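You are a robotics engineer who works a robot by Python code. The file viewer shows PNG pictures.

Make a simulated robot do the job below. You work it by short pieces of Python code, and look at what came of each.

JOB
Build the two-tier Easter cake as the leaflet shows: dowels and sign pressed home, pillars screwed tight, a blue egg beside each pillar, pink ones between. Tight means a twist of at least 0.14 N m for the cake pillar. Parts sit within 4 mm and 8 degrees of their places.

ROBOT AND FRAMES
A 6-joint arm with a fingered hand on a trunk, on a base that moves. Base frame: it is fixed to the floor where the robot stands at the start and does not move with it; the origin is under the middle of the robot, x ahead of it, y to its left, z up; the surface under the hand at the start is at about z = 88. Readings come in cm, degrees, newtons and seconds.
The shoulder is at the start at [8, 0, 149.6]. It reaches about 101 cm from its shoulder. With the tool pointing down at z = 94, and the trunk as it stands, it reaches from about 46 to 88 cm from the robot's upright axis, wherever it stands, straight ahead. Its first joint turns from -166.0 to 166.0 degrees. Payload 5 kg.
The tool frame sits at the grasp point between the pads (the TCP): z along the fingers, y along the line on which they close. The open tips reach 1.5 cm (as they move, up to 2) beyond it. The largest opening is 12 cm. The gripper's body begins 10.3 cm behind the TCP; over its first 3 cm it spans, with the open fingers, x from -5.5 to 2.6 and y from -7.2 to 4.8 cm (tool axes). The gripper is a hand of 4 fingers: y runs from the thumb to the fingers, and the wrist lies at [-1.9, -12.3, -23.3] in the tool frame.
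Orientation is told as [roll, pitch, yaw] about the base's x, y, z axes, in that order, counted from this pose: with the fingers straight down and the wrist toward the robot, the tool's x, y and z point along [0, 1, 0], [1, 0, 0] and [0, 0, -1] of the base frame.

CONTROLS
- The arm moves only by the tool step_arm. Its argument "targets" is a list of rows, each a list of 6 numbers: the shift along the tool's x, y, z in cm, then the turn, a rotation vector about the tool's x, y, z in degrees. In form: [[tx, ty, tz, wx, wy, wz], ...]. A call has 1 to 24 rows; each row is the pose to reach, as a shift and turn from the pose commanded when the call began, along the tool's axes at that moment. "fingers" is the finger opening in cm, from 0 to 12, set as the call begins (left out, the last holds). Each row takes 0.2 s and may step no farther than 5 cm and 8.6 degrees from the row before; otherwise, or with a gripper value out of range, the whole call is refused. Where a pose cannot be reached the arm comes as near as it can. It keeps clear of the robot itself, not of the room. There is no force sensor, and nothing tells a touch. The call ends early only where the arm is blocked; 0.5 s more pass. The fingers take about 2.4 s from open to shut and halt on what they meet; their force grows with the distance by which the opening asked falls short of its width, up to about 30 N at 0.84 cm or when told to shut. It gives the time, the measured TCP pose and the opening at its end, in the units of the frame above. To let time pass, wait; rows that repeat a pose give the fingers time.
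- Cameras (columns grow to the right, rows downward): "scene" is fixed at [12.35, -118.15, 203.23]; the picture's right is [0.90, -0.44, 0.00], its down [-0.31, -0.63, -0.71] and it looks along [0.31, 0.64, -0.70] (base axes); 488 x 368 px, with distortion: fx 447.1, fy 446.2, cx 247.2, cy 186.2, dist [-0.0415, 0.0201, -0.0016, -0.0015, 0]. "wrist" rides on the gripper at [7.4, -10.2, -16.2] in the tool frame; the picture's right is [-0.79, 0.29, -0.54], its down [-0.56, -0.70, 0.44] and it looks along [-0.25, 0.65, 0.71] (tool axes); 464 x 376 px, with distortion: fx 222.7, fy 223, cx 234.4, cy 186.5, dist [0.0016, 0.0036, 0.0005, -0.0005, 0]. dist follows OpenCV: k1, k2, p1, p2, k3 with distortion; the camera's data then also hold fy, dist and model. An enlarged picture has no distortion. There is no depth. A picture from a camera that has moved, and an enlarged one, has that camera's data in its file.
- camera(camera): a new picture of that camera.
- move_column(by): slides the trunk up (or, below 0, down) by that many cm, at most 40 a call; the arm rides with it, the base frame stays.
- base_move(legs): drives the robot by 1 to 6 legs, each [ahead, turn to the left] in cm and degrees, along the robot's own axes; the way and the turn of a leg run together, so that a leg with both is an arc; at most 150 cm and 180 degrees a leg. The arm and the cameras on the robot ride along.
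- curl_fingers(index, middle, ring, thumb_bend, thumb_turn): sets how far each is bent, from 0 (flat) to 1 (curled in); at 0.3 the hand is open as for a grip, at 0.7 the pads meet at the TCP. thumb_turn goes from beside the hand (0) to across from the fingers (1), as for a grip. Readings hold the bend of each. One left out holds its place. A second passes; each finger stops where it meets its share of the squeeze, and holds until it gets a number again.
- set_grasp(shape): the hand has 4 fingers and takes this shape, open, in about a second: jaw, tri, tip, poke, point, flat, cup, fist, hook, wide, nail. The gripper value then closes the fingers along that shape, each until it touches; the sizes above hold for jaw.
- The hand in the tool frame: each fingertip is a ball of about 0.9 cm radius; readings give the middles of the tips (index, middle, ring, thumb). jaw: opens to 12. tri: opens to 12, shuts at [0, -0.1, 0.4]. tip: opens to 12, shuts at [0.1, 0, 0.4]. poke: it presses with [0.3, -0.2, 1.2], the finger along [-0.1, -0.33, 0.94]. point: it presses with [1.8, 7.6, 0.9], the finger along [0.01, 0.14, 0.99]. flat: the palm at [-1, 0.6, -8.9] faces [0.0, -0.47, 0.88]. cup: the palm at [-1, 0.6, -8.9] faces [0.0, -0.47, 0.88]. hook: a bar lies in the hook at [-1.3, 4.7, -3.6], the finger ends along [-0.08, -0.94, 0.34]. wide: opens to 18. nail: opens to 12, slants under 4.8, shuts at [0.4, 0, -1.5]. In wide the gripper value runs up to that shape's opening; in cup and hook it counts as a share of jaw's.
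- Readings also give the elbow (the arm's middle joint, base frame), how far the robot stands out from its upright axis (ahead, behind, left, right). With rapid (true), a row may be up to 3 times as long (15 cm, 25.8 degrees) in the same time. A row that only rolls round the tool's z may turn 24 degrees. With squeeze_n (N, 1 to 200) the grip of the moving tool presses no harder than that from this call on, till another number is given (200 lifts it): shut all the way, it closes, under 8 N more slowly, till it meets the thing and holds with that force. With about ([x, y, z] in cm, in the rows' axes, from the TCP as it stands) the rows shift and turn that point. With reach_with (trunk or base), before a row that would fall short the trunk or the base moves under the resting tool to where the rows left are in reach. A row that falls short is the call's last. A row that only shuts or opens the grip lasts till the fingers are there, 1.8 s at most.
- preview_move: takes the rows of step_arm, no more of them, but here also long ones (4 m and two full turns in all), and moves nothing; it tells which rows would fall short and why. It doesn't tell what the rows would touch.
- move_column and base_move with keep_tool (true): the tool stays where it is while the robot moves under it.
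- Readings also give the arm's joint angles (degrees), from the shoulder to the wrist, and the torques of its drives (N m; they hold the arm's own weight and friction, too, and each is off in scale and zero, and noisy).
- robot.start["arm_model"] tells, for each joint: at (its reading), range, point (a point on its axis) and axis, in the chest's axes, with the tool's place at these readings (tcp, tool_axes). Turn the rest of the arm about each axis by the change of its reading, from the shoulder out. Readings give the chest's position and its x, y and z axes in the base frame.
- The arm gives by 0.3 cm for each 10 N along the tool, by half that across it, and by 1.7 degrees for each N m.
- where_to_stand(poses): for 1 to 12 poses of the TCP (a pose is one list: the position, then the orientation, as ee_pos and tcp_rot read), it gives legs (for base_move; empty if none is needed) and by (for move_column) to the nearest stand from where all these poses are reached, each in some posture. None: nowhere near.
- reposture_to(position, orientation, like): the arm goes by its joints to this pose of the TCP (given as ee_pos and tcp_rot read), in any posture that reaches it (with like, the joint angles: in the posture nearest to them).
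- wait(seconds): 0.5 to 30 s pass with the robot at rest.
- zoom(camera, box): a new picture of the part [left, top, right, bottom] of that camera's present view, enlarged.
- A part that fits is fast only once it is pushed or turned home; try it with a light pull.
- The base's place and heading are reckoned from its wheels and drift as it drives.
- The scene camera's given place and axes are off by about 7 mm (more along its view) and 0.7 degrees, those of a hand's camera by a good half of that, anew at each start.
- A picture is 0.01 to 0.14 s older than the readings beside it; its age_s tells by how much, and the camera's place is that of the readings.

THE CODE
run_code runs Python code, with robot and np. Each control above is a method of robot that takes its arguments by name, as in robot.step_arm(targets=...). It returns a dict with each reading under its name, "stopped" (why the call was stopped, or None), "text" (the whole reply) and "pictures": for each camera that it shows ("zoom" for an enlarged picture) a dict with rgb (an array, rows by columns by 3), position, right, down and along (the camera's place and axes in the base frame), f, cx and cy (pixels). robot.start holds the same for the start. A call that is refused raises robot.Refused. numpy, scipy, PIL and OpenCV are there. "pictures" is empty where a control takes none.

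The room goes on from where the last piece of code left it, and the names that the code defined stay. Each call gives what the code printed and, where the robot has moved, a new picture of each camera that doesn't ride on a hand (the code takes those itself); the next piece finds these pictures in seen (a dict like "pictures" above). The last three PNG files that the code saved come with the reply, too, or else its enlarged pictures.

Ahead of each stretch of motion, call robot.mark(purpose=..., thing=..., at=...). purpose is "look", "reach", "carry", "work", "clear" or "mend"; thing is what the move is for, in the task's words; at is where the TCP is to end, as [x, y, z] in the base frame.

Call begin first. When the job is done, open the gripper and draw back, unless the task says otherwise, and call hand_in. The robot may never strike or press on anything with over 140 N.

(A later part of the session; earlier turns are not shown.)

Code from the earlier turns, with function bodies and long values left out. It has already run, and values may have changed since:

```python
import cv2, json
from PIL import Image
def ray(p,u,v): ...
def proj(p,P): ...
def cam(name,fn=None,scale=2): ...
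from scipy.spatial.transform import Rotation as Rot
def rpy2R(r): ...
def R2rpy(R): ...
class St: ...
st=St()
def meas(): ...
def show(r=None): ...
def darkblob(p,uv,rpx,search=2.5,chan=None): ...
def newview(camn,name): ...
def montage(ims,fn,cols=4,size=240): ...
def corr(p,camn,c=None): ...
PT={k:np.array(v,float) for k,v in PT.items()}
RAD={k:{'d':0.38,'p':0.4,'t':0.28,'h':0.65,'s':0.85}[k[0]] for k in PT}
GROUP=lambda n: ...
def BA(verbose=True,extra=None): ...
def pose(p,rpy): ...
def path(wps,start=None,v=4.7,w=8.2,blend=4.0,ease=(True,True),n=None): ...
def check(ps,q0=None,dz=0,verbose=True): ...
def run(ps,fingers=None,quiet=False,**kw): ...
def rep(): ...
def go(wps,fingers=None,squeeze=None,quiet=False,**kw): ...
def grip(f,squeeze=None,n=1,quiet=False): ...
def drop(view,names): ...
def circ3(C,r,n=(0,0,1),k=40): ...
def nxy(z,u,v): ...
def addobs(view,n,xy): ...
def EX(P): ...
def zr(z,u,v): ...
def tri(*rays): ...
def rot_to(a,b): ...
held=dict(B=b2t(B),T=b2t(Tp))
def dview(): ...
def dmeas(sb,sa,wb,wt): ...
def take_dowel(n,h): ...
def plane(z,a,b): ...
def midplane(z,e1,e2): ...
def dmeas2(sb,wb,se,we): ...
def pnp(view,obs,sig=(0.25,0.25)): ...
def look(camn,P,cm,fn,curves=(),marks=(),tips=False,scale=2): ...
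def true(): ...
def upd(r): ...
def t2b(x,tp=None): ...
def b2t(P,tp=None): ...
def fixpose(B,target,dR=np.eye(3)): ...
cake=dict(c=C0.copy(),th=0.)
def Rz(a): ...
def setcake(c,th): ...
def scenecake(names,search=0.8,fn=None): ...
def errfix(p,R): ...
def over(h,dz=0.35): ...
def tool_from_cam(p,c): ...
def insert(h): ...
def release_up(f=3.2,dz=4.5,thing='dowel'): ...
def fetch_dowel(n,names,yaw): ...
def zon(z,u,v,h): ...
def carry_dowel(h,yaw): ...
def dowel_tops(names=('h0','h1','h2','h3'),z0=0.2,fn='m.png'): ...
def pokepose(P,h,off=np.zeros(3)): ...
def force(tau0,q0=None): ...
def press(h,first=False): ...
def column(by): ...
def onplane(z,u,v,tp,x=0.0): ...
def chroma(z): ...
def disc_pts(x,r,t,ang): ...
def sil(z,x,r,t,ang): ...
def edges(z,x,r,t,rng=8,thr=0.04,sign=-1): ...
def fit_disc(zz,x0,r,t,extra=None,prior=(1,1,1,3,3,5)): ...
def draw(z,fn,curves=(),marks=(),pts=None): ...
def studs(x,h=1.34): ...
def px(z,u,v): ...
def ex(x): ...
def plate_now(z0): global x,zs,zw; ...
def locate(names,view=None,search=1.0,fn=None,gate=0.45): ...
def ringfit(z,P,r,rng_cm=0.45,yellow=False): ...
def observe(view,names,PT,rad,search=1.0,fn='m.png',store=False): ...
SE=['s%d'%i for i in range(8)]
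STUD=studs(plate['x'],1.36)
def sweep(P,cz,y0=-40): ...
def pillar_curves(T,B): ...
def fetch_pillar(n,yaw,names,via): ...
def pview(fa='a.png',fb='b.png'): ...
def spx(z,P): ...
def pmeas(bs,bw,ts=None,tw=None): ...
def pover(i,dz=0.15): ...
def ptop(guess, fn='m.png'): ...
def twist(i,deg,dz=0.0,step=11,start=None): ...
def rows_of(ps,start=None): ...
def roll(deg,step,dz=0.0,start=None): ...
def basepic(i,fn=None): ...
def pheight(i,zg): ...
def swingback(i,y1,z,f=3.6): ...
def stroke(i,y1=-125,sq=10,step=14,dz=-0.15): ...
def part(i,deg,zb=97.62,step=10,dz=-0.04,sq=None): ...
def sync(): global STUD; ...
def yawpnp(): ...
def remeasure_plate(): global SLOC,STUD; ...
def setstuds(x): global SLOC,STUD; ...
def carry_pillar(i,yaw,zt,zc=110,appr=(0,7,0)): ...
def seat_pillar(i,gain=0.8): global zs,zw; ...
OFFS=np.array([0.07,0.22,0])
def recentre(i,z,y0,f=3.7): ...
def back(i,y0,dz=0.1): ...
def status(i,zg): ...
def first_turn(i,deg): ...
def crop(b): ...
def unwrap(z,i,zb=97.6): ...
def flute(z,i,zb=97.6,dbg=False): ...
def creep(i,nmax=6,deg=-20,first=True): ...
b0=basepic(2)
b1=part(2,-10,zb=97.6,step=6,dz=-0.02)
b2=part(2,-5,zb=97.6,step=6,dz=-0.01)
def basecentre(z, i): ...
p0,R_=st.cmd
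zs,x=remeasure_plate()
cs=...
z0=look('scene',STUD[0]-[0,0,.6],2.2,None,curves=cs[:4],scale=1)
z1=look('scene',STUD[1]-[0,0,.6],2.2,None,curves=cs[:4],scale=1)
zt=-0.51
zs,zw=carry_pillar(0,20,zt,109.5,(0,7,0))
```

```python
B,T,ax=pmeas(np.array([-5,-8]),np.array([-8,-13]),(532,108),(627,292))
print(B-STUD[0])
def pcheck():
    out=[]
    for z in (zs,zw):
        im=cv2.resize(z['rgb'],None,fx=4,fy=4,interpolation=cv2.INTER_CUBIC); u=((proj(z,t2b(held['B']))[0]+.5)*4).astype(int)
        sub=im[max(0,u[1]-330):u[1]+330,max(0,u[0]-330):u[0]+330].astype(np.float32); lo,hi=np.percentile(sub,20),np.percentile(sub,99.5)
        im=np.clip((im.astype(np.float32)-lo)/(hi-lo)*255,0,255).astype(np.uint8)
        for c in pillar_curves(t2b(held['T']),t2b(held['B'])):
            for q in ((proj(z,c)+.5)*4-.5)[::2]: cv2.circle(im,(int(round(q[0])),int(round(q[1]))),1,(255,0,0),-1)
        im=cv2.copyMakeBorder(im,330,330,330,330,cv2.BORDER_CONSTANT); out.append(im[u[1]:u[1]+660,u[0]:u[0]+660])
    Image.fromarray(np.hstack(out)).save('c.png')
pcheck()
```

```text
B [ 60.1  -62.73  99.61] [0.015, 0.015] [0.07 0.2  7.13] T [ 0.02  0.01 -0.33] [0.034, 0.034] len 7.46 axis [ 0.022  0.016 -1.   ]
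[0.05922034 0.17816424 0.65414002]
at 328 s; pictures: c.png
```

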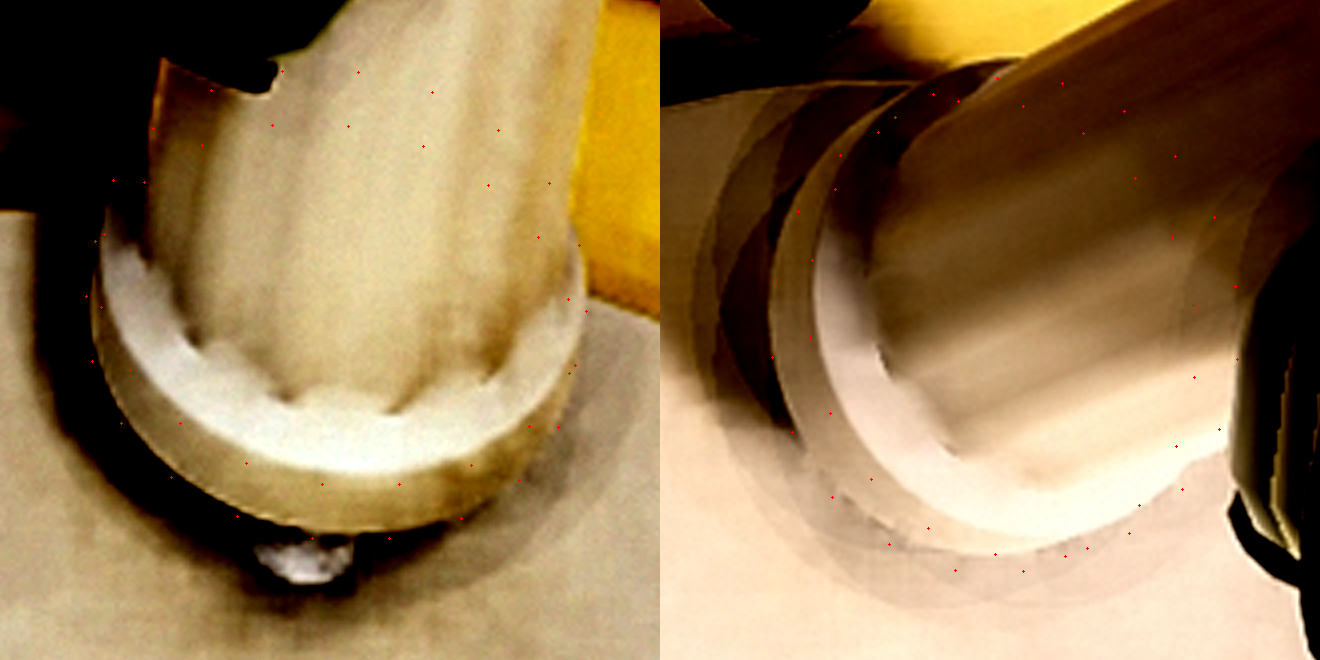

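```python
B,T,ax=pmeas(np.array([0.5,-3.5]),np.array([1,-6.5]),(532,108),(627,292))
print(B-STUD[0])
zs,zw=pover(0)
pcheck()
print(spx(zs,t2b(held['T'])),spx(zw,t2b(held['T'])))
```

```text
B [ 60.15 -62.68  99.61] [0.017, 0.017] [0.09 0.26 7.13] T [ 0.02  0.01 -0.33] [0.034, 0.034] len 7.46 axis [ 0.029  0.023 -0.999]
[0.11162892 0.22686691 0.65040773]
t 328.4 pos [60.05, -62.96, 106.28] rot [-0.9, 2.2, 19.9] w 1.94 | err [0.12 0.21 0.26] [-0.31  0.08 -0.08]
   tips [[1.14, 1.59, 0.45], [-1.1, 1.74, 0.43], [-3.23, -0.59, -7.75], [0.0, -1.9, 0.33]] q [48.3, 41.9, 0.0, 68.4, 32.1, -94.7, -62.0] tau [0.0, 26.42, 1.4, 8.97, 1.38, 0.44, 0.18]
pnp [ 0.03 -0.18  0.03  0.1  -0.   -0.  ] {'s0': 0.5, 's1': 0.3, 's4': 0.1, 's7': 0.4}
true-meas [ 0.04 -0.06 -0.01] true-cmd [0.16 0.15 0.25] [-0.08  0.06 -0.03]
[ 0.04990763 -0.10165152  0.17327064]
[547.33934678 103.37990807] [625.16416383 294.87724866]
at 328 s; pictures: scene, b.png, a.png, c.png
```

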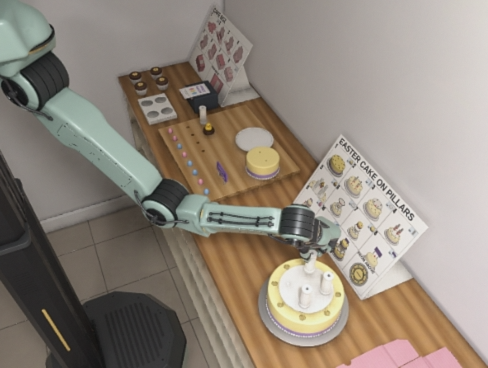

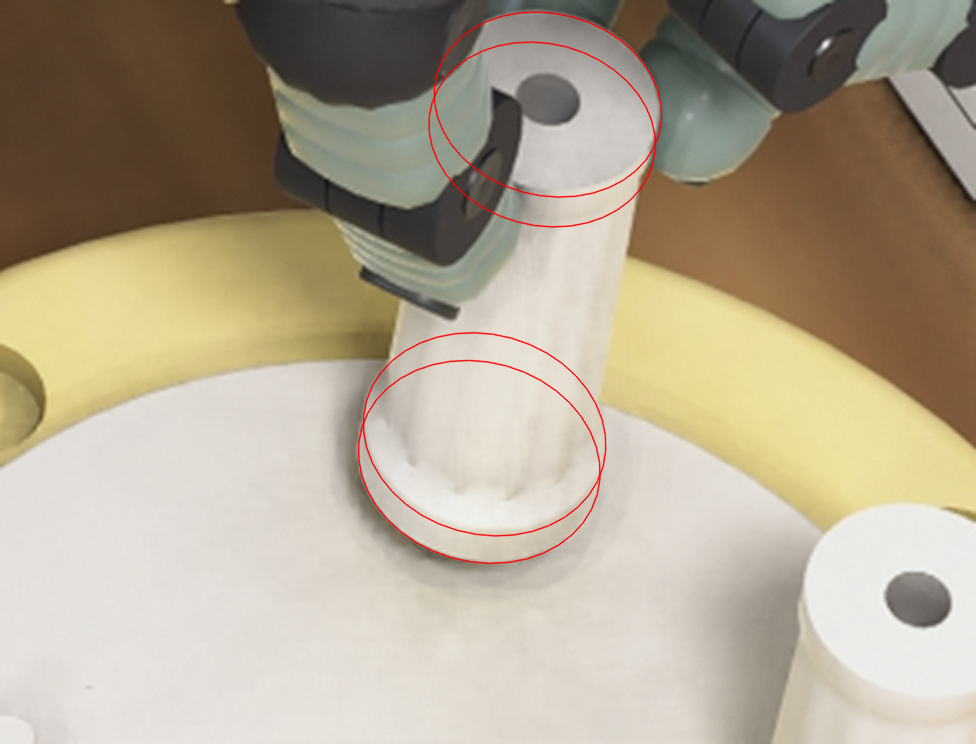

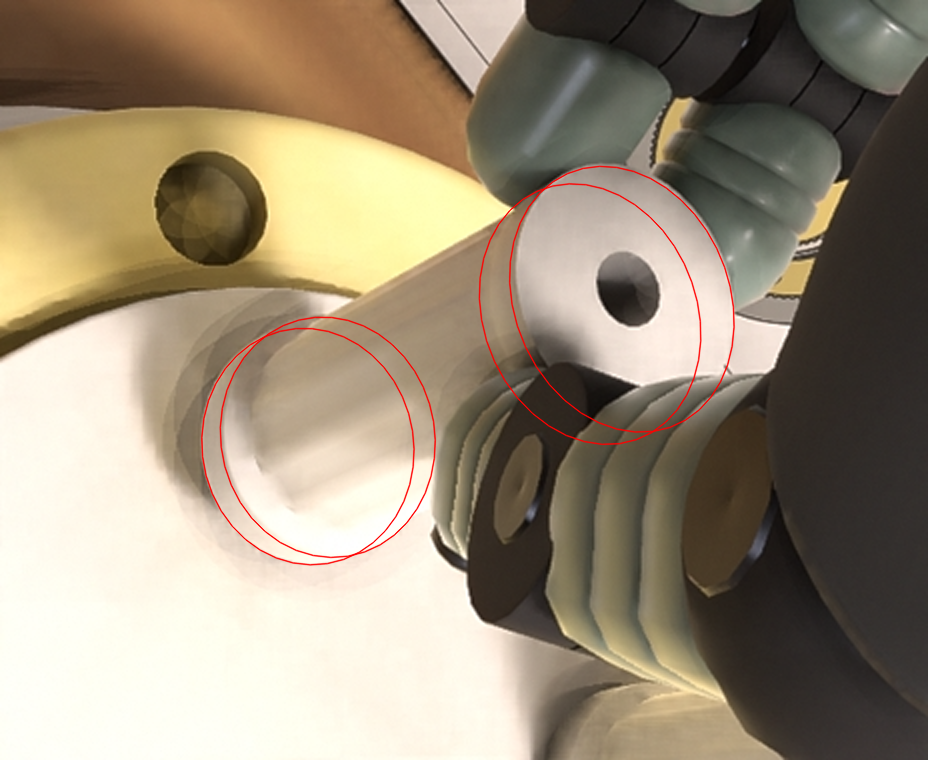

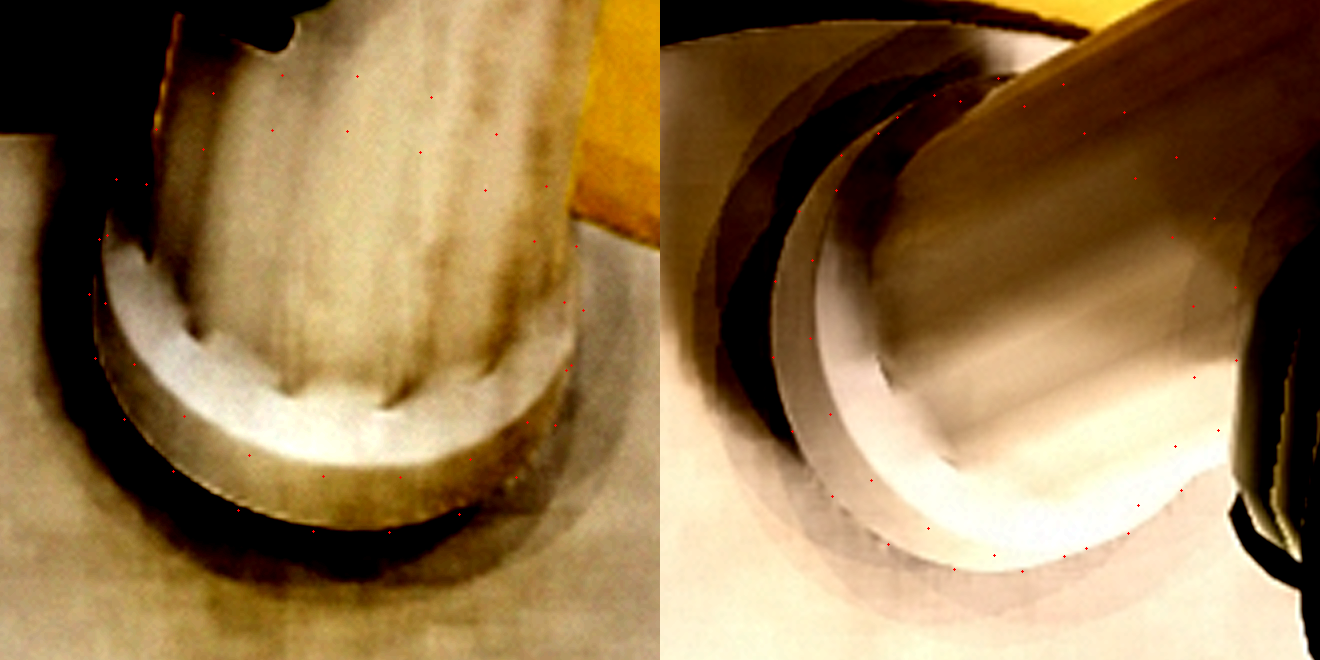

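```python
seat_pillar(0); pheight(0,105.6)
```

```text
t 329.8 pos [60.05, -62.98, 105.0] rot [-0.9, 1.8, 19.9] w 1.96 | err [0.16 0.11 0.4 ] [-0.17 -0.3  -0.08]
   tips [[1.14, 1.59, 0.45], [-1.1, 1.74, 0.43], [-3.23, -0.59, -7.75], [0.0, -1.9, 0.33]] q [48.3, 41.3, 0.0, 67.3, 32.1, -93.1, -62.9] tau [-0.91, 23.85, 2.1, 7.1, 0.75, 0.38, 0.02]
pnp [ 0.07 -0.02 -0.14  0.02 -0.   -0.02] {'s0': 0.5, 's1': 0.4, 's4': 0.2, 's7': 0.5}
true-meas [0.   0.03 0.11] true-cmd [0.16 0.14 0.51] [-0.15 -0.19 -0.07]
B-stud [ 0.04 -0.04 -0.99]
height scene z=105.601 miss=0.02 wrist z=105.618 miss=0.04 both [4.0000e-02 2.0000e-02 1.0556e+02] [0.01, 0.01]
at 330 s; pictures: scene, b.png, a.png
```

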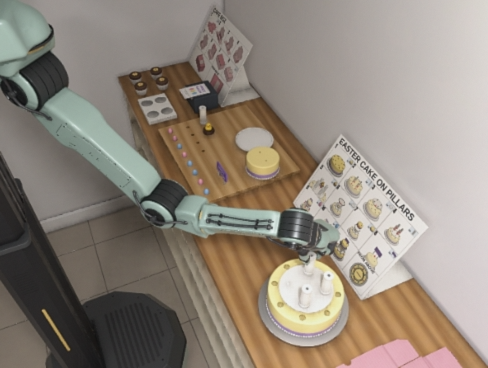

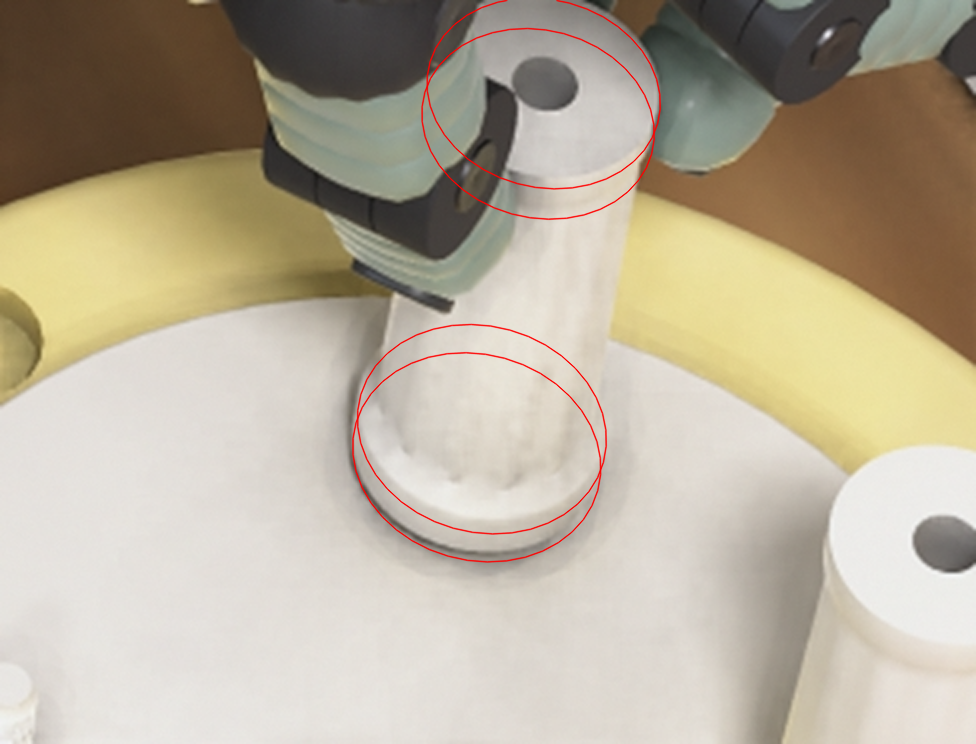

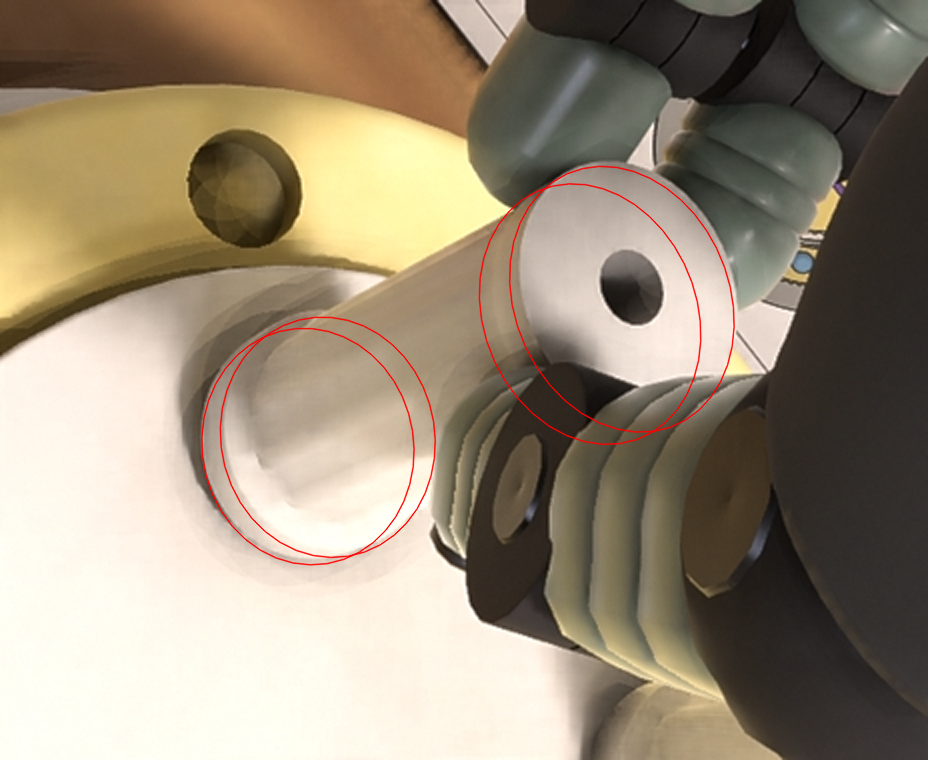

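```python
for y in (45,40,35,30,-120,-130,-135,-140,-145):
    tp=(np.r_[STUD[0][:2],104.7]-OFFS,rpy2R([0,0,y])); a=(tp[0],rpy2R([0,0,20])); e,m,q=check([a]+roll(y-20,10,start=a),verbose=False); print(y,round(e,2),round(m,1),q.round(0))
first_turn(0,-155); status(0,105.5)
recentre(0,104.75,35); status(0,105.5)
z=look('wrist',np.r_[STUD[0][:2],102],7,'a.png',tips=True)
```

```text
45 0.0 16.5 [ 49.  52.  45.  37. -99. -90.]
40 0.0 17.4 [ 49.  49.  50.  37. -98. -84.]
35 0.0 18.5 [ 49.  47.  55.  37. -97. -79.]
30 0.0 19.8 [ 49.  45.  59.  37. -95. -74.]
-120 0.0 11.3 [  28.   42.   64.  -38. -104.   81.]
-130 0.0 8.2 [  28.   46.   56.  -38. -107.   91.]
-135 0.0 6.9 [  28.   49.   52.  -37. -108.   97.]
-140 0.0 6.0 [  28.   51.   47.  -36. -109.  102.]
-145 0.01 5.5 [  28.   54.   41.  -35. -109.  108.]
check rows 20 err 0.00 margin 7 elbow z 116 maxdq 9 q [  29.   49.   52.  -35. -108.   96.]
t 334.2 pos [60.33, -62.93, 104.95] rot [-0.3, 1.9, -134.8] w 2.07 | err [0.28 0.21 0.35] [-0.32 -0.15  0.2 ]
   tips [[1.07, 1.72, 0.42], [-1.12, 1.69, 0.25], [-3.23, -0.59, -7.75], [0.0, -1.9, 0.33]] q [28.4, 48.9, 0.0, 52.4, -35.7, -108.5, 96.1] tau [-0.64, 25.85, 2.42, 6.16, -0.63, -0.45, 0.3]
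pnp [ 0.1   0.06 -0.04 -0.02  0.06 -0.06] {'s0': 0.5, 's1': 0.3, 's2': 0.1, 's3': 0.3, 's4': 0.2}
true-meas [-0.27  0.14  0.07] true-cmd [0.   0.35 0.42] [-0.33 -0.18  0.2 ]
height scene z=105.563 miss=0.01 wrist z=105.504 miss=0.04 both [2.0000e-02 3.0000e-02 1.0553e+02] [0.012, 0.012]
pnp [ 0.02 -0.06  0.01  0.08 -0.02 -0.06] {'s0': 0.6, 's1': 0.2, 's7': 0.5}
true-meas [0.05 0.02 0.15] true-cmd [0.16 0.27 0.24] [-0.04 -0.39  0.42]
height wrist z=105.611 miss=0.02
at 339 s; pictures: scene, a.png
```

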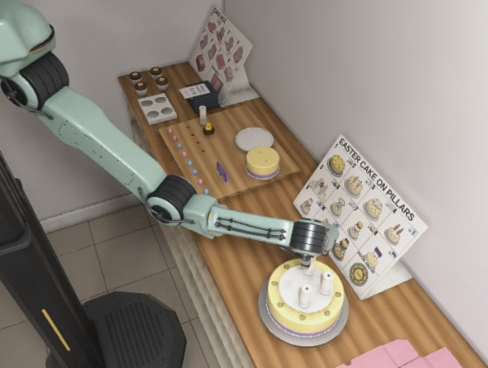

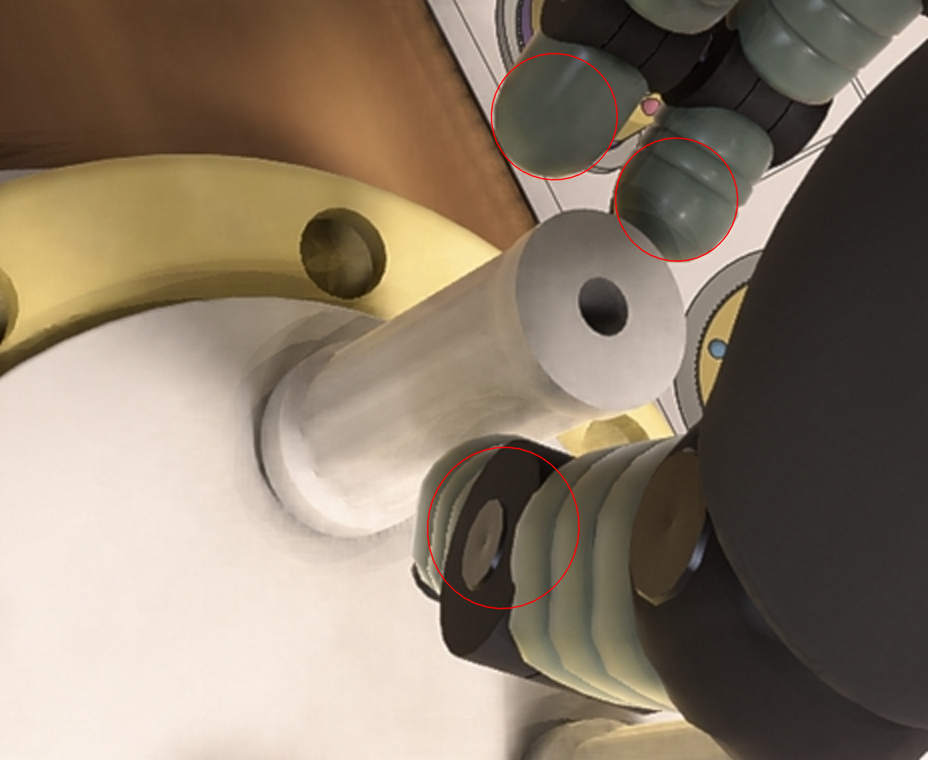

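```python
tot=155
for k in range(3):
    stroke(0,-135,dz=-0.16); tot+=170; print(tot,'expect',round(105.57-0.125*tot/360,2)); status(0,105.57-0.125*tot/360)
    back(0,35,dz=0.1)
scenecake(SE)
```

```text
end w 1.78 tips [1.09, 1.58, 0.44] [-1.14, 1.57, 0.49] [-0.02, -1.94, 0.36] err [0.12 0.17 0.09] [-0.21  0.07  0.1 ] tau [0.58, 25.6, 1.46, 6.56, -0.99, -0.73, 0.04] t 343.0
325 expect 105.46
pnp [ 0.11  0.    0.05 -0.01  0.1   0.01] {'s0': 0.3, 's1': 0.5, 's2': 0.1, 's3': 0.2, 's4': 0.3}
true-meas [-0.18  0.16  0.18] true-cmd [-0.06  0.33  0.27] [-0.23  0.18  0.01]
height wrist z=105.620 miss=0.12
 end w 1.87 tips [1.22, 1.67, 0.41] [-1.06, 1.76, 0.37] [0.05, -1.98, 0.28] err [0.17 0.29 0.29] [-0.14  0.    0.  ] tau [0.48, 26.75, 1.16, 7.81, -0.95, -0.35, 0.22] t 352.0
495 expect 105.4
pnp [ 0.17  0.02  0.01 -0.01  0.12  0.02] {'s0': 0.3, 's1': 0.5, 's2': 0.1, 's3': 0.1, 's4': 0.4}
true-meas [-0.23  0.08 -0.04] true-cmd [-0.06  0.37  0.25] [-0.22 -0.1   0.09]
height wrist z=105.445 miss=0.02
 end w 1.98 tips [1.07, 1.69, 0.49] [-1.12, 1.73, 0.41] [0.01, -1.79, 0.29] err [0.35 0.04 0.4 ] [-0.49  0.21 -0.2 ] tau [2.17, 25.28, 1.89, 6.1, -1.45, -0.93, 0.19] t 360.9
665 expect 105.34
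pnp [ 0.22  0.09  0.02 -0.01  0.09 -0.05] {'s0': 0.4, 's1': 0.4, 's2': 0.3, 's3': 0.1, 's4': 0.2}
true-meas [-0.4   0.26 -0.05] true-cmd [-0.04  0.3   0.35] [-0.53  0.26 -0.2 ]
height scene z=105.278 miss=0.11 wrist z=105.635 miss=0.03 both [ -0.16  -0.   105.43] [0.008, 0.008]
cake [ 57.01 -66.91   3.64] change [-0.   -0.   -0.01] {'s0': 0.02, 's3': 0.02, 's4': 0.0, 's5': 0.01, 's6': 0.01, 's7': 0.0}
at 365 s; pictures: scene, 1582_zoom.png, 1583_zoom.png, 1584_zoom.png
```

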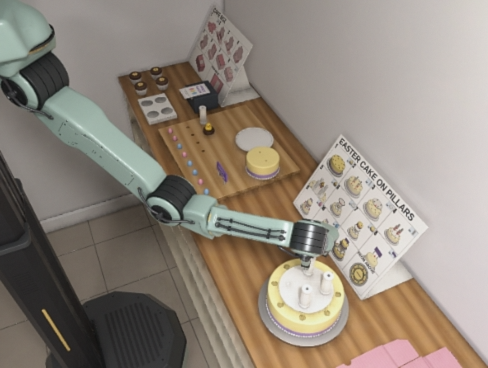

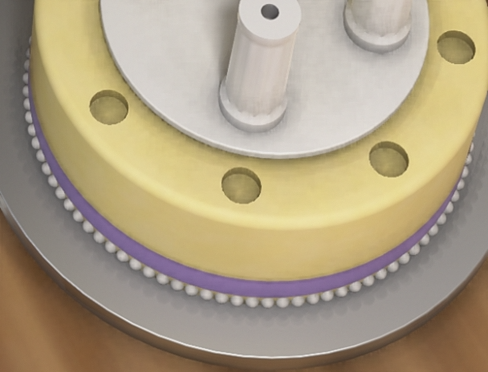

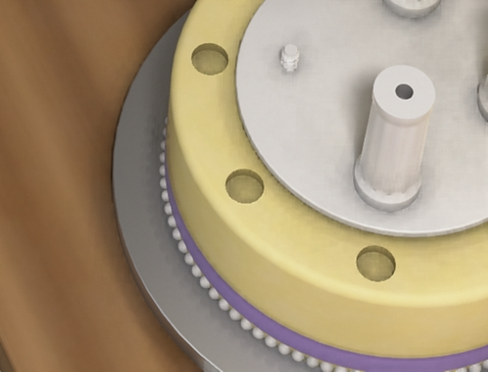

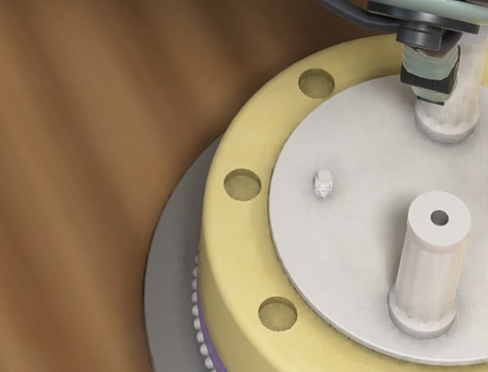

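```python
status(0,105.35)
for k in range(2):
    stroke(0,-135,dz=-0.16); tot+=170; print(tot,'expect',round(105.57-0.125*tot/360,2)); status(0,105.57-0.125*tot/360)
    if k==0: back(0,35,dz=0.1); status(0,105.3)
recentre(0,104.45,10); status(0,105.25)
z=look('scene',np.r_[STUD[0][:2],100.5],6,'a.png'); b=basepic(0); print(flute(b,0))
```

```text
pnp [-0.01 -0.06  0.15  0.04  0.01 -0.  ] {'s0': 0.6, 's1': 0.2, 's7': 0.3}
true-meas [-0.01  0.06  0.08] true-cmd [0.16 0.23 0.16] [0.08 0.06 0.11]
height wrist z=105.410 miss=0.00
 end w 1.65 tips [1.11, 1.62, 0.49] [-1.23, 1.57, 0.39] [-0.02, -1.89, 0.27] err [0.21 0.19 0.19] [-0.21 -0.07  0.  ] tau [0.29, 26.62, 1.73, 6.57, -1.05, -0.8, 0.15] t 369.5
835 expect 105.28
pnp [ 0.09 -0.04  0.03  0.01  0.08  0.02] {'s0': 0.4, 's1': 0.4, 's2': 0.1, 's3': 0.1, 's4': 0.4}
true-meas [-0.25  0.12  0.04] true-cmd [-0.04  0.31  0.23] [-0.25 -0.    0.05]
height scene z=105.260 miss=0.10 wrist z=105.390 miss=0.05 both [-9.0000e-02  4.0000e-02  1.0529e+02] [0.004, 0.004]
pnp [-0.02 -0.07  0.03  0.06 -0.03 -0.03] {'s0': 0.4, 's1': 0.1, 's7': 0.4}
true-meas [-0.   0.1  0.1] true-cmd [0.15 0.26 0.25] [0.01 0.03 0.15]
height wrist z=105.288 miss=0.05
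 end w 1.96 tips [1.06, 1.82, 0.4] [-1.07, 1.65, 0.42] [-0.02, -1.87, 0.25] err [0.17 0.24 0.3 ] [-0.28 -0.14 -0.2 ] tau [1.4, 25.4, 1.9, 7.11, -1.13, -0.94, 0.18] t 378.7
1005 expect 105.22
pnp [ 0.2   0.02  0.05  0.04  0.08 -0.05] {'s0': 0.4, 's1': 0.3, 's2': 0.3, 's3': 0.2, 's4': 0.3}
true-meas [-0.2   0.13  0.04] true-cmd [-0.02  0.37  0.34] [-0.19 -0.05 -0.16]
height wrist z=105.308 miss=0.01
pnp [-0.06 -0.08 -0.08  0.01 -0.01 -0.  ] {'s0': 0.6, 's1': 0.2, 's4': 0.2, 's7': 0.2}
true-meas [ 0.04  0.1  -0.07] true-cmd [0.17 0.18 0.25] [-0.02 -0.27  0.22]
height scene z=105.200 miss=0.03 wrist z=105.243 miss=0.01 both [-3.0000e-02 -0.0000e+00  1.0525e+02] [0.016, 0.016]
(np.float64(19.2), np.float64(3.26))
at 383 s; pictures: scene, a.png
```

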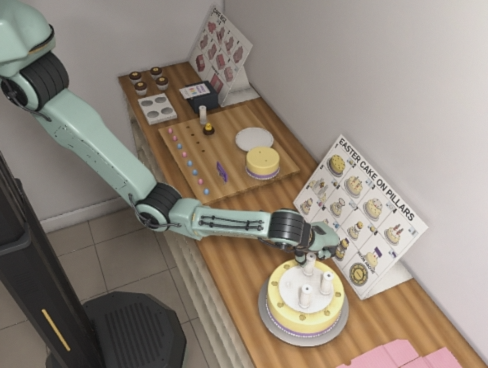

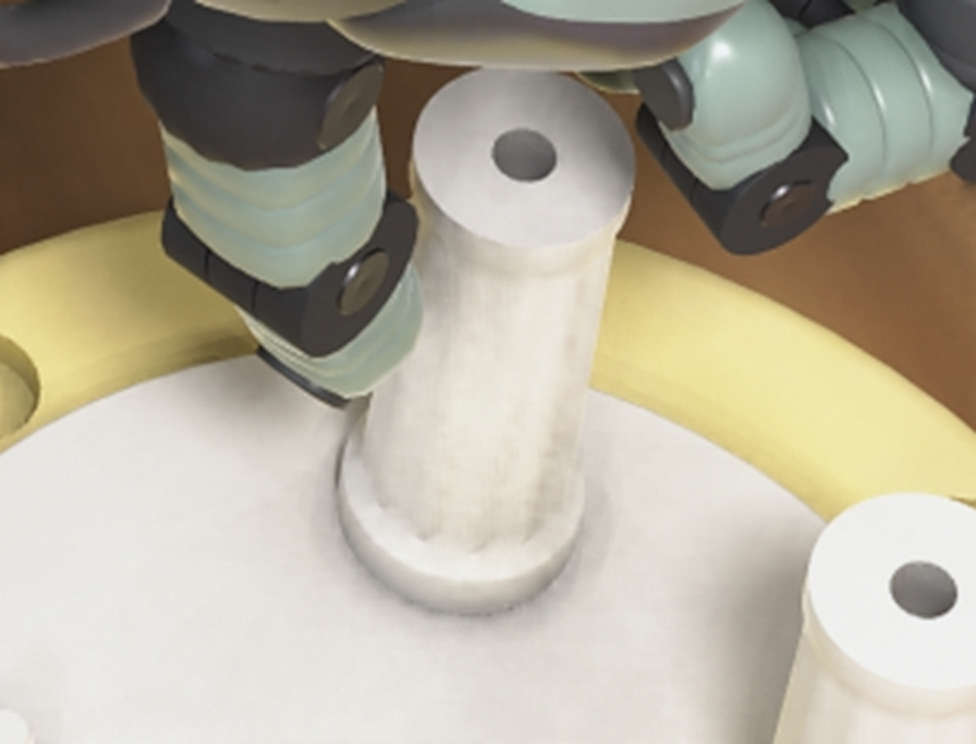

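```python
def flutec(z,i):
    s,dx,dy=basecentre(z,i); old=STUD[i].copy(); STUD[i][:2]+=[dx,dy]
    try: f=flute(z,i)
    finally: STUD[i]=old
    return float(f[0]),float(f[1]),float(dx),float(dy)
print([flutec(b,2) for b in (b0,b1,b2)])
def creep(i,steps):
    b=basepic(i); ph=flutec(b,i); print('start',ph); W=[crop(b)]; ph=ph[0]
    for deg in steps:
        b=part(i,deg,zb=97.6,step=12,dz=-0.03); W.append(crop(b)); f=flutec(b,i); p2=f[0]; d=deg+((p2-ph-deg+8)%30-8); ph=p2; print('  turned',round(d,1),f)
        if d-deg>9: break
    Image.fromarray(np.hstack(W)).save('c.png')
grip(1.0,squeeze=12,quiet=True)
creep(0,[-45,-20,-20,-20])
```

```text
[(13.2, 3.36, 0.12, 0.0), (11.3, 2.52, 0.06, 0.1), (12.5, 2.73, 0.02, 0.06)]
start (18.5, 2.63, 0.12, 0.0)
yaw -35 flute [11.1, 1.45] w 1.83 [1.08, 1.84, 0.44] [-1.05, 1.84, 0.39] [-0.03, -1.85, 0.27] err [0.17 0.17 0.33] [-0.17 -0.25  0.1 ] tau [-0.33, 23.91, 1.41, 9.26, 0.1, 1.11, 0.18]
  turned -44.2 (4.3, 3.78, 0.14, -0.02)
yaw -55 flute [24.3, 2.22] w 1.87 [1.05, 1.85, 0.4] [-1.15, 1.82, 0.42] [-0.19, -1.8, 0.3] err [0.23 0.34 0.15] [-0.22 -0.03  0.2 ] tau [0.8, 21.8, 1.83, 8.25, -0.54, 1.04, 0.33]
  turned -14.2 (20.1, 3.13, 0.12, -0.02)
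yaw -75 flute [12.9, 2.33] w 1.9 [1.23, 1.73, 0.34] [-1.07, 1.86, 0.45] [-0.21, -1.82, 0.32] err [0.21 0.2  0.24] [ 0.05 -0.19  0.2 ] tau [1.72, 22.45, 1.49, 7.97, -1.41, 0.5, 0.2]
  turned -12.3 (7.8, 4.59, 0.14, 0.0)
yaw -95 flute [11.8, 2.01] w 1.84 [1.18, 1.81, 0.41] [-1.15, 1.62, 0.4] [-0.21, -1.82, 0.32] err [0.03 0.16 0.21] [ 0.09 -0.11  0.2 ] tau [-0.94, 25.11, 2.06, 8.23, -1.16, 1.0, 0.5]
  turned -1.9 (5.9, 4.77, 0.14, -0.02)
at 389 s; pictures: scene, c.png
```

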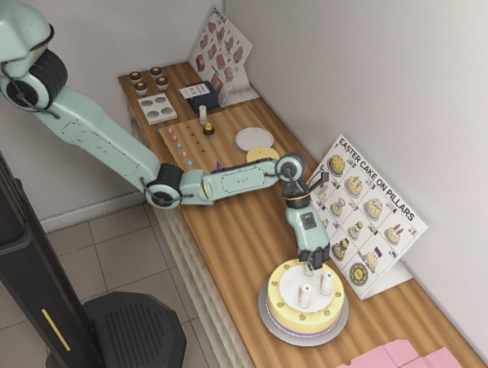

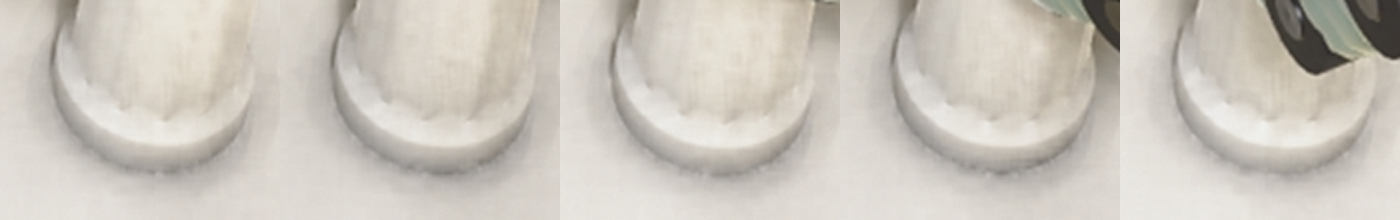

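```python
def final_twist(i,y0,degs=(-10,-5),sq=26):
    yaw=R2rpy(st.cmd[1])[2]; a=(np.r_[STUD[i][:2],104.35]-OFFS,rpy2R([0,0,yaw]))
    run([st.cmd,a]+(roll(y0-yaw,20,start=a) if abs(y0-yaw)>1 else []),fingers=3.3,quiet=True)
    grip(1.0,squeeze=sq,n=1,quiet=True)
    r=st.last; p,R=meas(); b=basepic(i); W=[crop(b)]
    print(flutec(b,i),r['gripper_width'],r['fingertips'],'err',(p-st.cmd[0]).round(2),Rot.from_matrix(R@st.cmd[1].T).as_rotvec(degrees=True).round(2),'tau',r['joint torques'])
    for d in degs:
        b=part(i,d,zb=97.6,step=6,dz=-0.015); print('   ',flutec(b,i)); W.append(crop(b))
    Image.fromarray(np.hstack(W)).save('c.png')
final_twist(0,-50,degs=(-13,))
```

```text
(6.4, 4.41, 0.12, -0.02) 1.83 [[1.14, 1.67, 0.53], [-1.08, 1.59, 0.46], [-3.33, -0.77, -7.18], [0.06, -1.77, 0.31]] err [0.04 0.06 0.23] [-0.17 -0.27  0.  ] tau [-1.21, 23.06, 1.8, 9.05, 0.1, 1.34, 0.22]
yaw -63 flute [9.6, 3.54] w 1.74 [1.25, 1.59, 0.36] [-1.08, 1.59, 0.46] [-0.24, -1.83, 0.29] err [0.14 0.21 0.14] [ 0.   -0.22  0.3 ] tau [0.44, 23.21, 1.91, 8.69, -0.34, 0.95, 0.2]
    (6.7, 5.01, 0.08, 0.0)
at 394 s; pictures: scene, c.png
```

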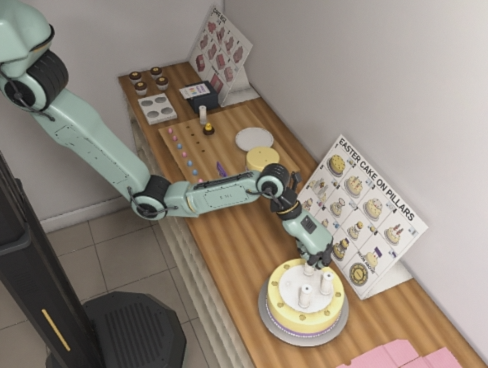

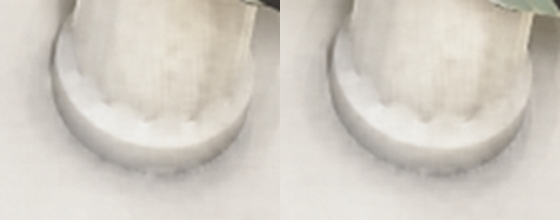

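```python
b=part(0,-4,zb=97.6,step=6,dz=-0.01); print(flutec(b,0))
z=look('wrist',np.r_[STUD[0][:2],103],6,'a.png',tips=True)
```

```text
yaw -67 flute [11.3, 2.52] w 1.59 [1.25, 1.59, 0.36] [-1.15, 1.57, 0.4] [-0.38, -1.8, 0.29] err [0.22 0.31 0.24] [-0.09 -0.04  0.5 ] tau [-0.08, 21.8, 1.92, 9.29, -0.78, 0.73, 0.37]
(6.4, 4.5, 0.12, -0.02)
at 395 s; pictures: scene, a.png
```

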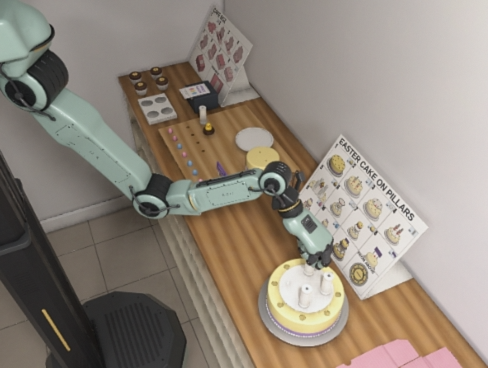

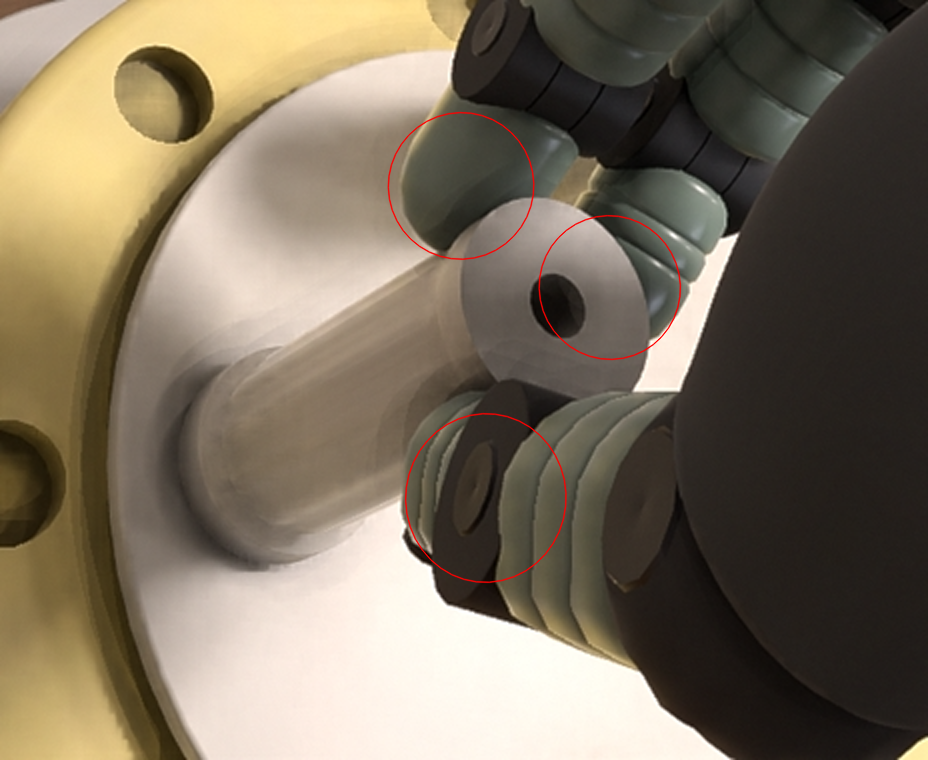

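```python
p0,R_=st.cmd
g=PT['p1']+[0,0,-0.65]
for y in (0,10,20,30):
    e,m,q=check(path([(p0+[0,0,4],R_),pose([58,-50,112],[0,0,-45]),pose(g+[0,-5,9],[0,0,y-4]),pose(g,[0,0,y])])); 
robot.mark(purpose='clear',thing='cake pillar',at=(p0+[0,0,4.5]).round(1).tolist())
run([st.cmd]*3+path([(p0+[0,0,4.0],R_)],v=2.2,ease=(True,False)),fingers=4.2,quiet=True)
z=fetch_pillar('p1',10,['p1','e1','e2','e3'],[pose([60,-55,111.5],[0,0,-52])])
zs,x=remeasure_plate(); print(x.round(3))
```

```text
check rows 22 err 0.00 margin 12 elbow z 111 maxdq 8 q [-46.  32.  69. -26. -75.  46.]
check rows 22 err 0.00 margin 13 elbow z 111 maxdq 8 q [-44.  30.  72. -20. -71.  34.]
check rows 22 err 0.00 margin 13 elbow z 111 maxdq 8 q [-42.  29.  74. -13. -68.  22.]
check rows 22 err 0.00 margin 14 elbow z 111 maxdq 8 q [-40.  29.  74.  -6. -67.   9.]
check rows 21 err 0.00 margin 14 elbow z 111 maxdq 7 q [-44.  31.  77. -20. -76.  32.]
t 402.2 pos [62.11, 22.89, 100.17] rot [-0.3, -0.1, 10.3] w 4.17 | err [-0.23  0.13  0.19] [-0.28 -0.15  0.3 ]
   tips [[1.06, 3.0, 0.52], [-1.06, 3.0, 0.43], [-3.38, -0.87, -6.67], [0.02, -3.13, 0.36]] q [-44.0, 30.9, 0.0, 76.9, -19.9, -76.3, 32.1] tau [-0.4, 25.07, 1.64, 10.04, -0.37, 1.06, 0.22]
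pnp [-0.05 -0.1   0.08  0.05  0.01 -0.02] {'p1': 0.4, 'e1': 0.5, 'e2': 0.6}
true-meas [ 0.1   0.05 -0.14] true-cmd [-0.12  0.18  0.04] [-0.24 -0.13  0.34]
check rows 2 err 0.00 margin 41 elbow z 116 maxdq 3 q [-44.  30.  72. -20. -71.  34.]
t 403.0 pos [62.3, 22.86, 97.06] rot [0.1, 0.4, 9.9] w 4.17 | err [-0.14  0.1   0.27] [-0.21  0.28  0.24]
   tips [[1.06, 3.0, 0.52], [-1.06, 3.0, 0.43], [-3.38, -0.87, -6.67], [0.02, -3.13, 0.36]] q [-43.7, 30.6, 0.0, 72.4, -20.0, -72.1, 34.1] tau [-0.52, 23.57, 1.67, 8.63, -0.48, 0.99, 0.27]
pnp [ 0.03  0.01  0.06  0.01  0.06 -0.06] {'p1': 0.6, 'e1': 1.0, 'e2': 1.6}
true-meas [ 0.13  0.05 -0.06] true-cmd [-0.01  0.16  0.21] [-0.2   0.15  0.11]
pillar in tool [ 0.04  0.06 -0.39]
cake [ 57.   -66.91   3.65] change [-0. -0.  0.] {'s0': 0.02, 's3': 0.02, 's4': 0.0, 's5': 0.01, 's6': 0.02, 's7': 0.0}
fit [ 5.697e+01 -6.690e+01  9.759e+01  2.000e-02 -1.200e-01  0.000e+00] sd [0.   0.   0.   0.04 0.07 5.  ] [104] med 0.59
[ 5.6968e+01 -6.6901e+01  9.7590e+01  1.8000e-02 -1.2300e-01  0.0000e+00]
at 403 s; pictures: scene, m.png, a.png
```

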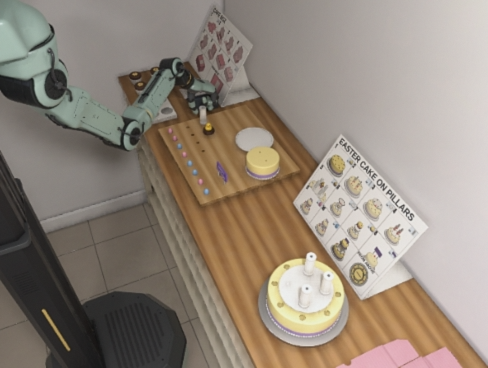

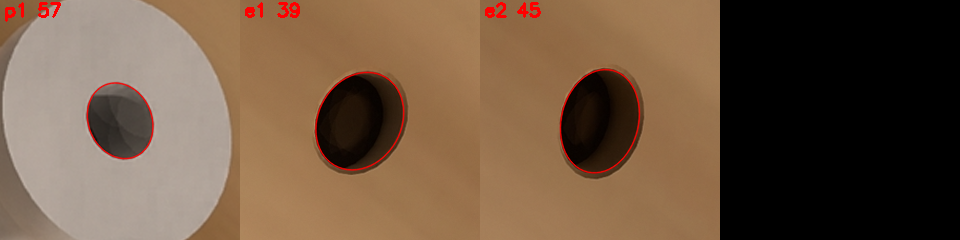

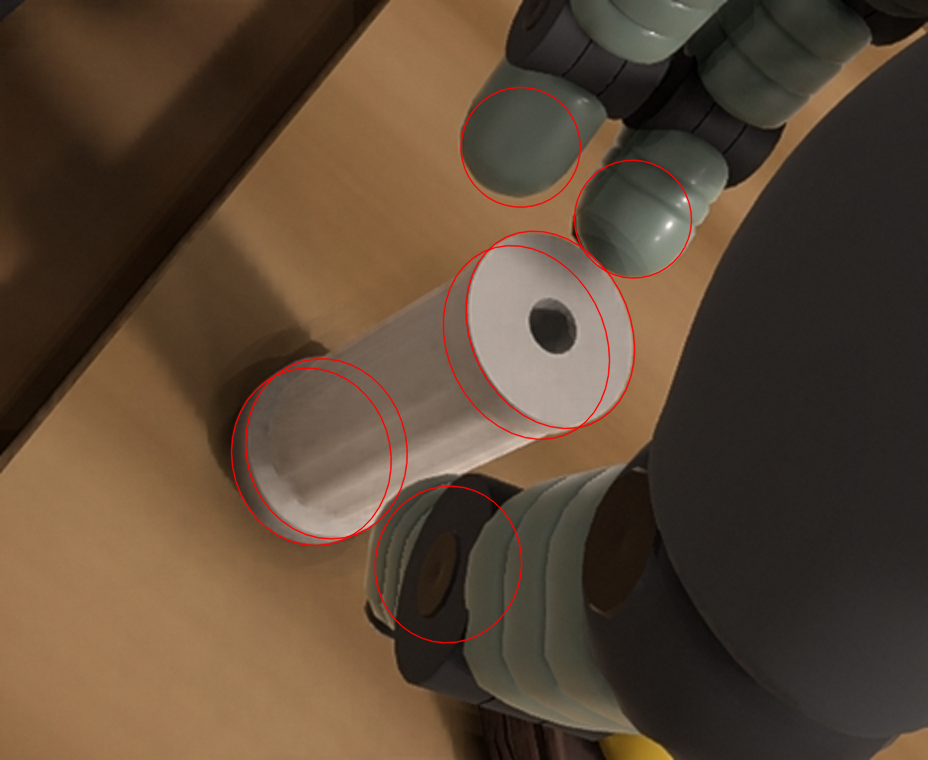

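```python
dd=[]
for i in (0,2,3):
    P=np.r_[STUD[i][:2],105.17]; zz=look('scene',P,1.6,None); o=ringfit(zz,P,0.38,rng_cm=0.45); oo,d=ray(zz,*o[0]); Q=oo+d*(105.17-oo[2])/d[2]; print(i,o[1],(Q-P).round(2)); dd.append(Q-P)
cs=[circ3(s,0.45,[0,0,1]) for s in STUD[1:2]]+[circ3(np.r_[s[:2],97.6],0.5,[0,0,1]) for s in STUD[1:2]]+[circ3(np.r_[STUD[i][:2],97.6],1.5,[0,0,1]) for i in (0,2,3)]
z=look('scene',np.r_[cake['c'][:2],101],10.5,'a.png',curves=cs)
w=cam('wrist','b.png')
```

```text
0 60 [0.03 0.02 0.  ]
2 60 [-0.03  0.06 -0.  ]
3 60 [-0.02  0.02  0.  ]
at 403 s; pictures: a.png, b.png
```

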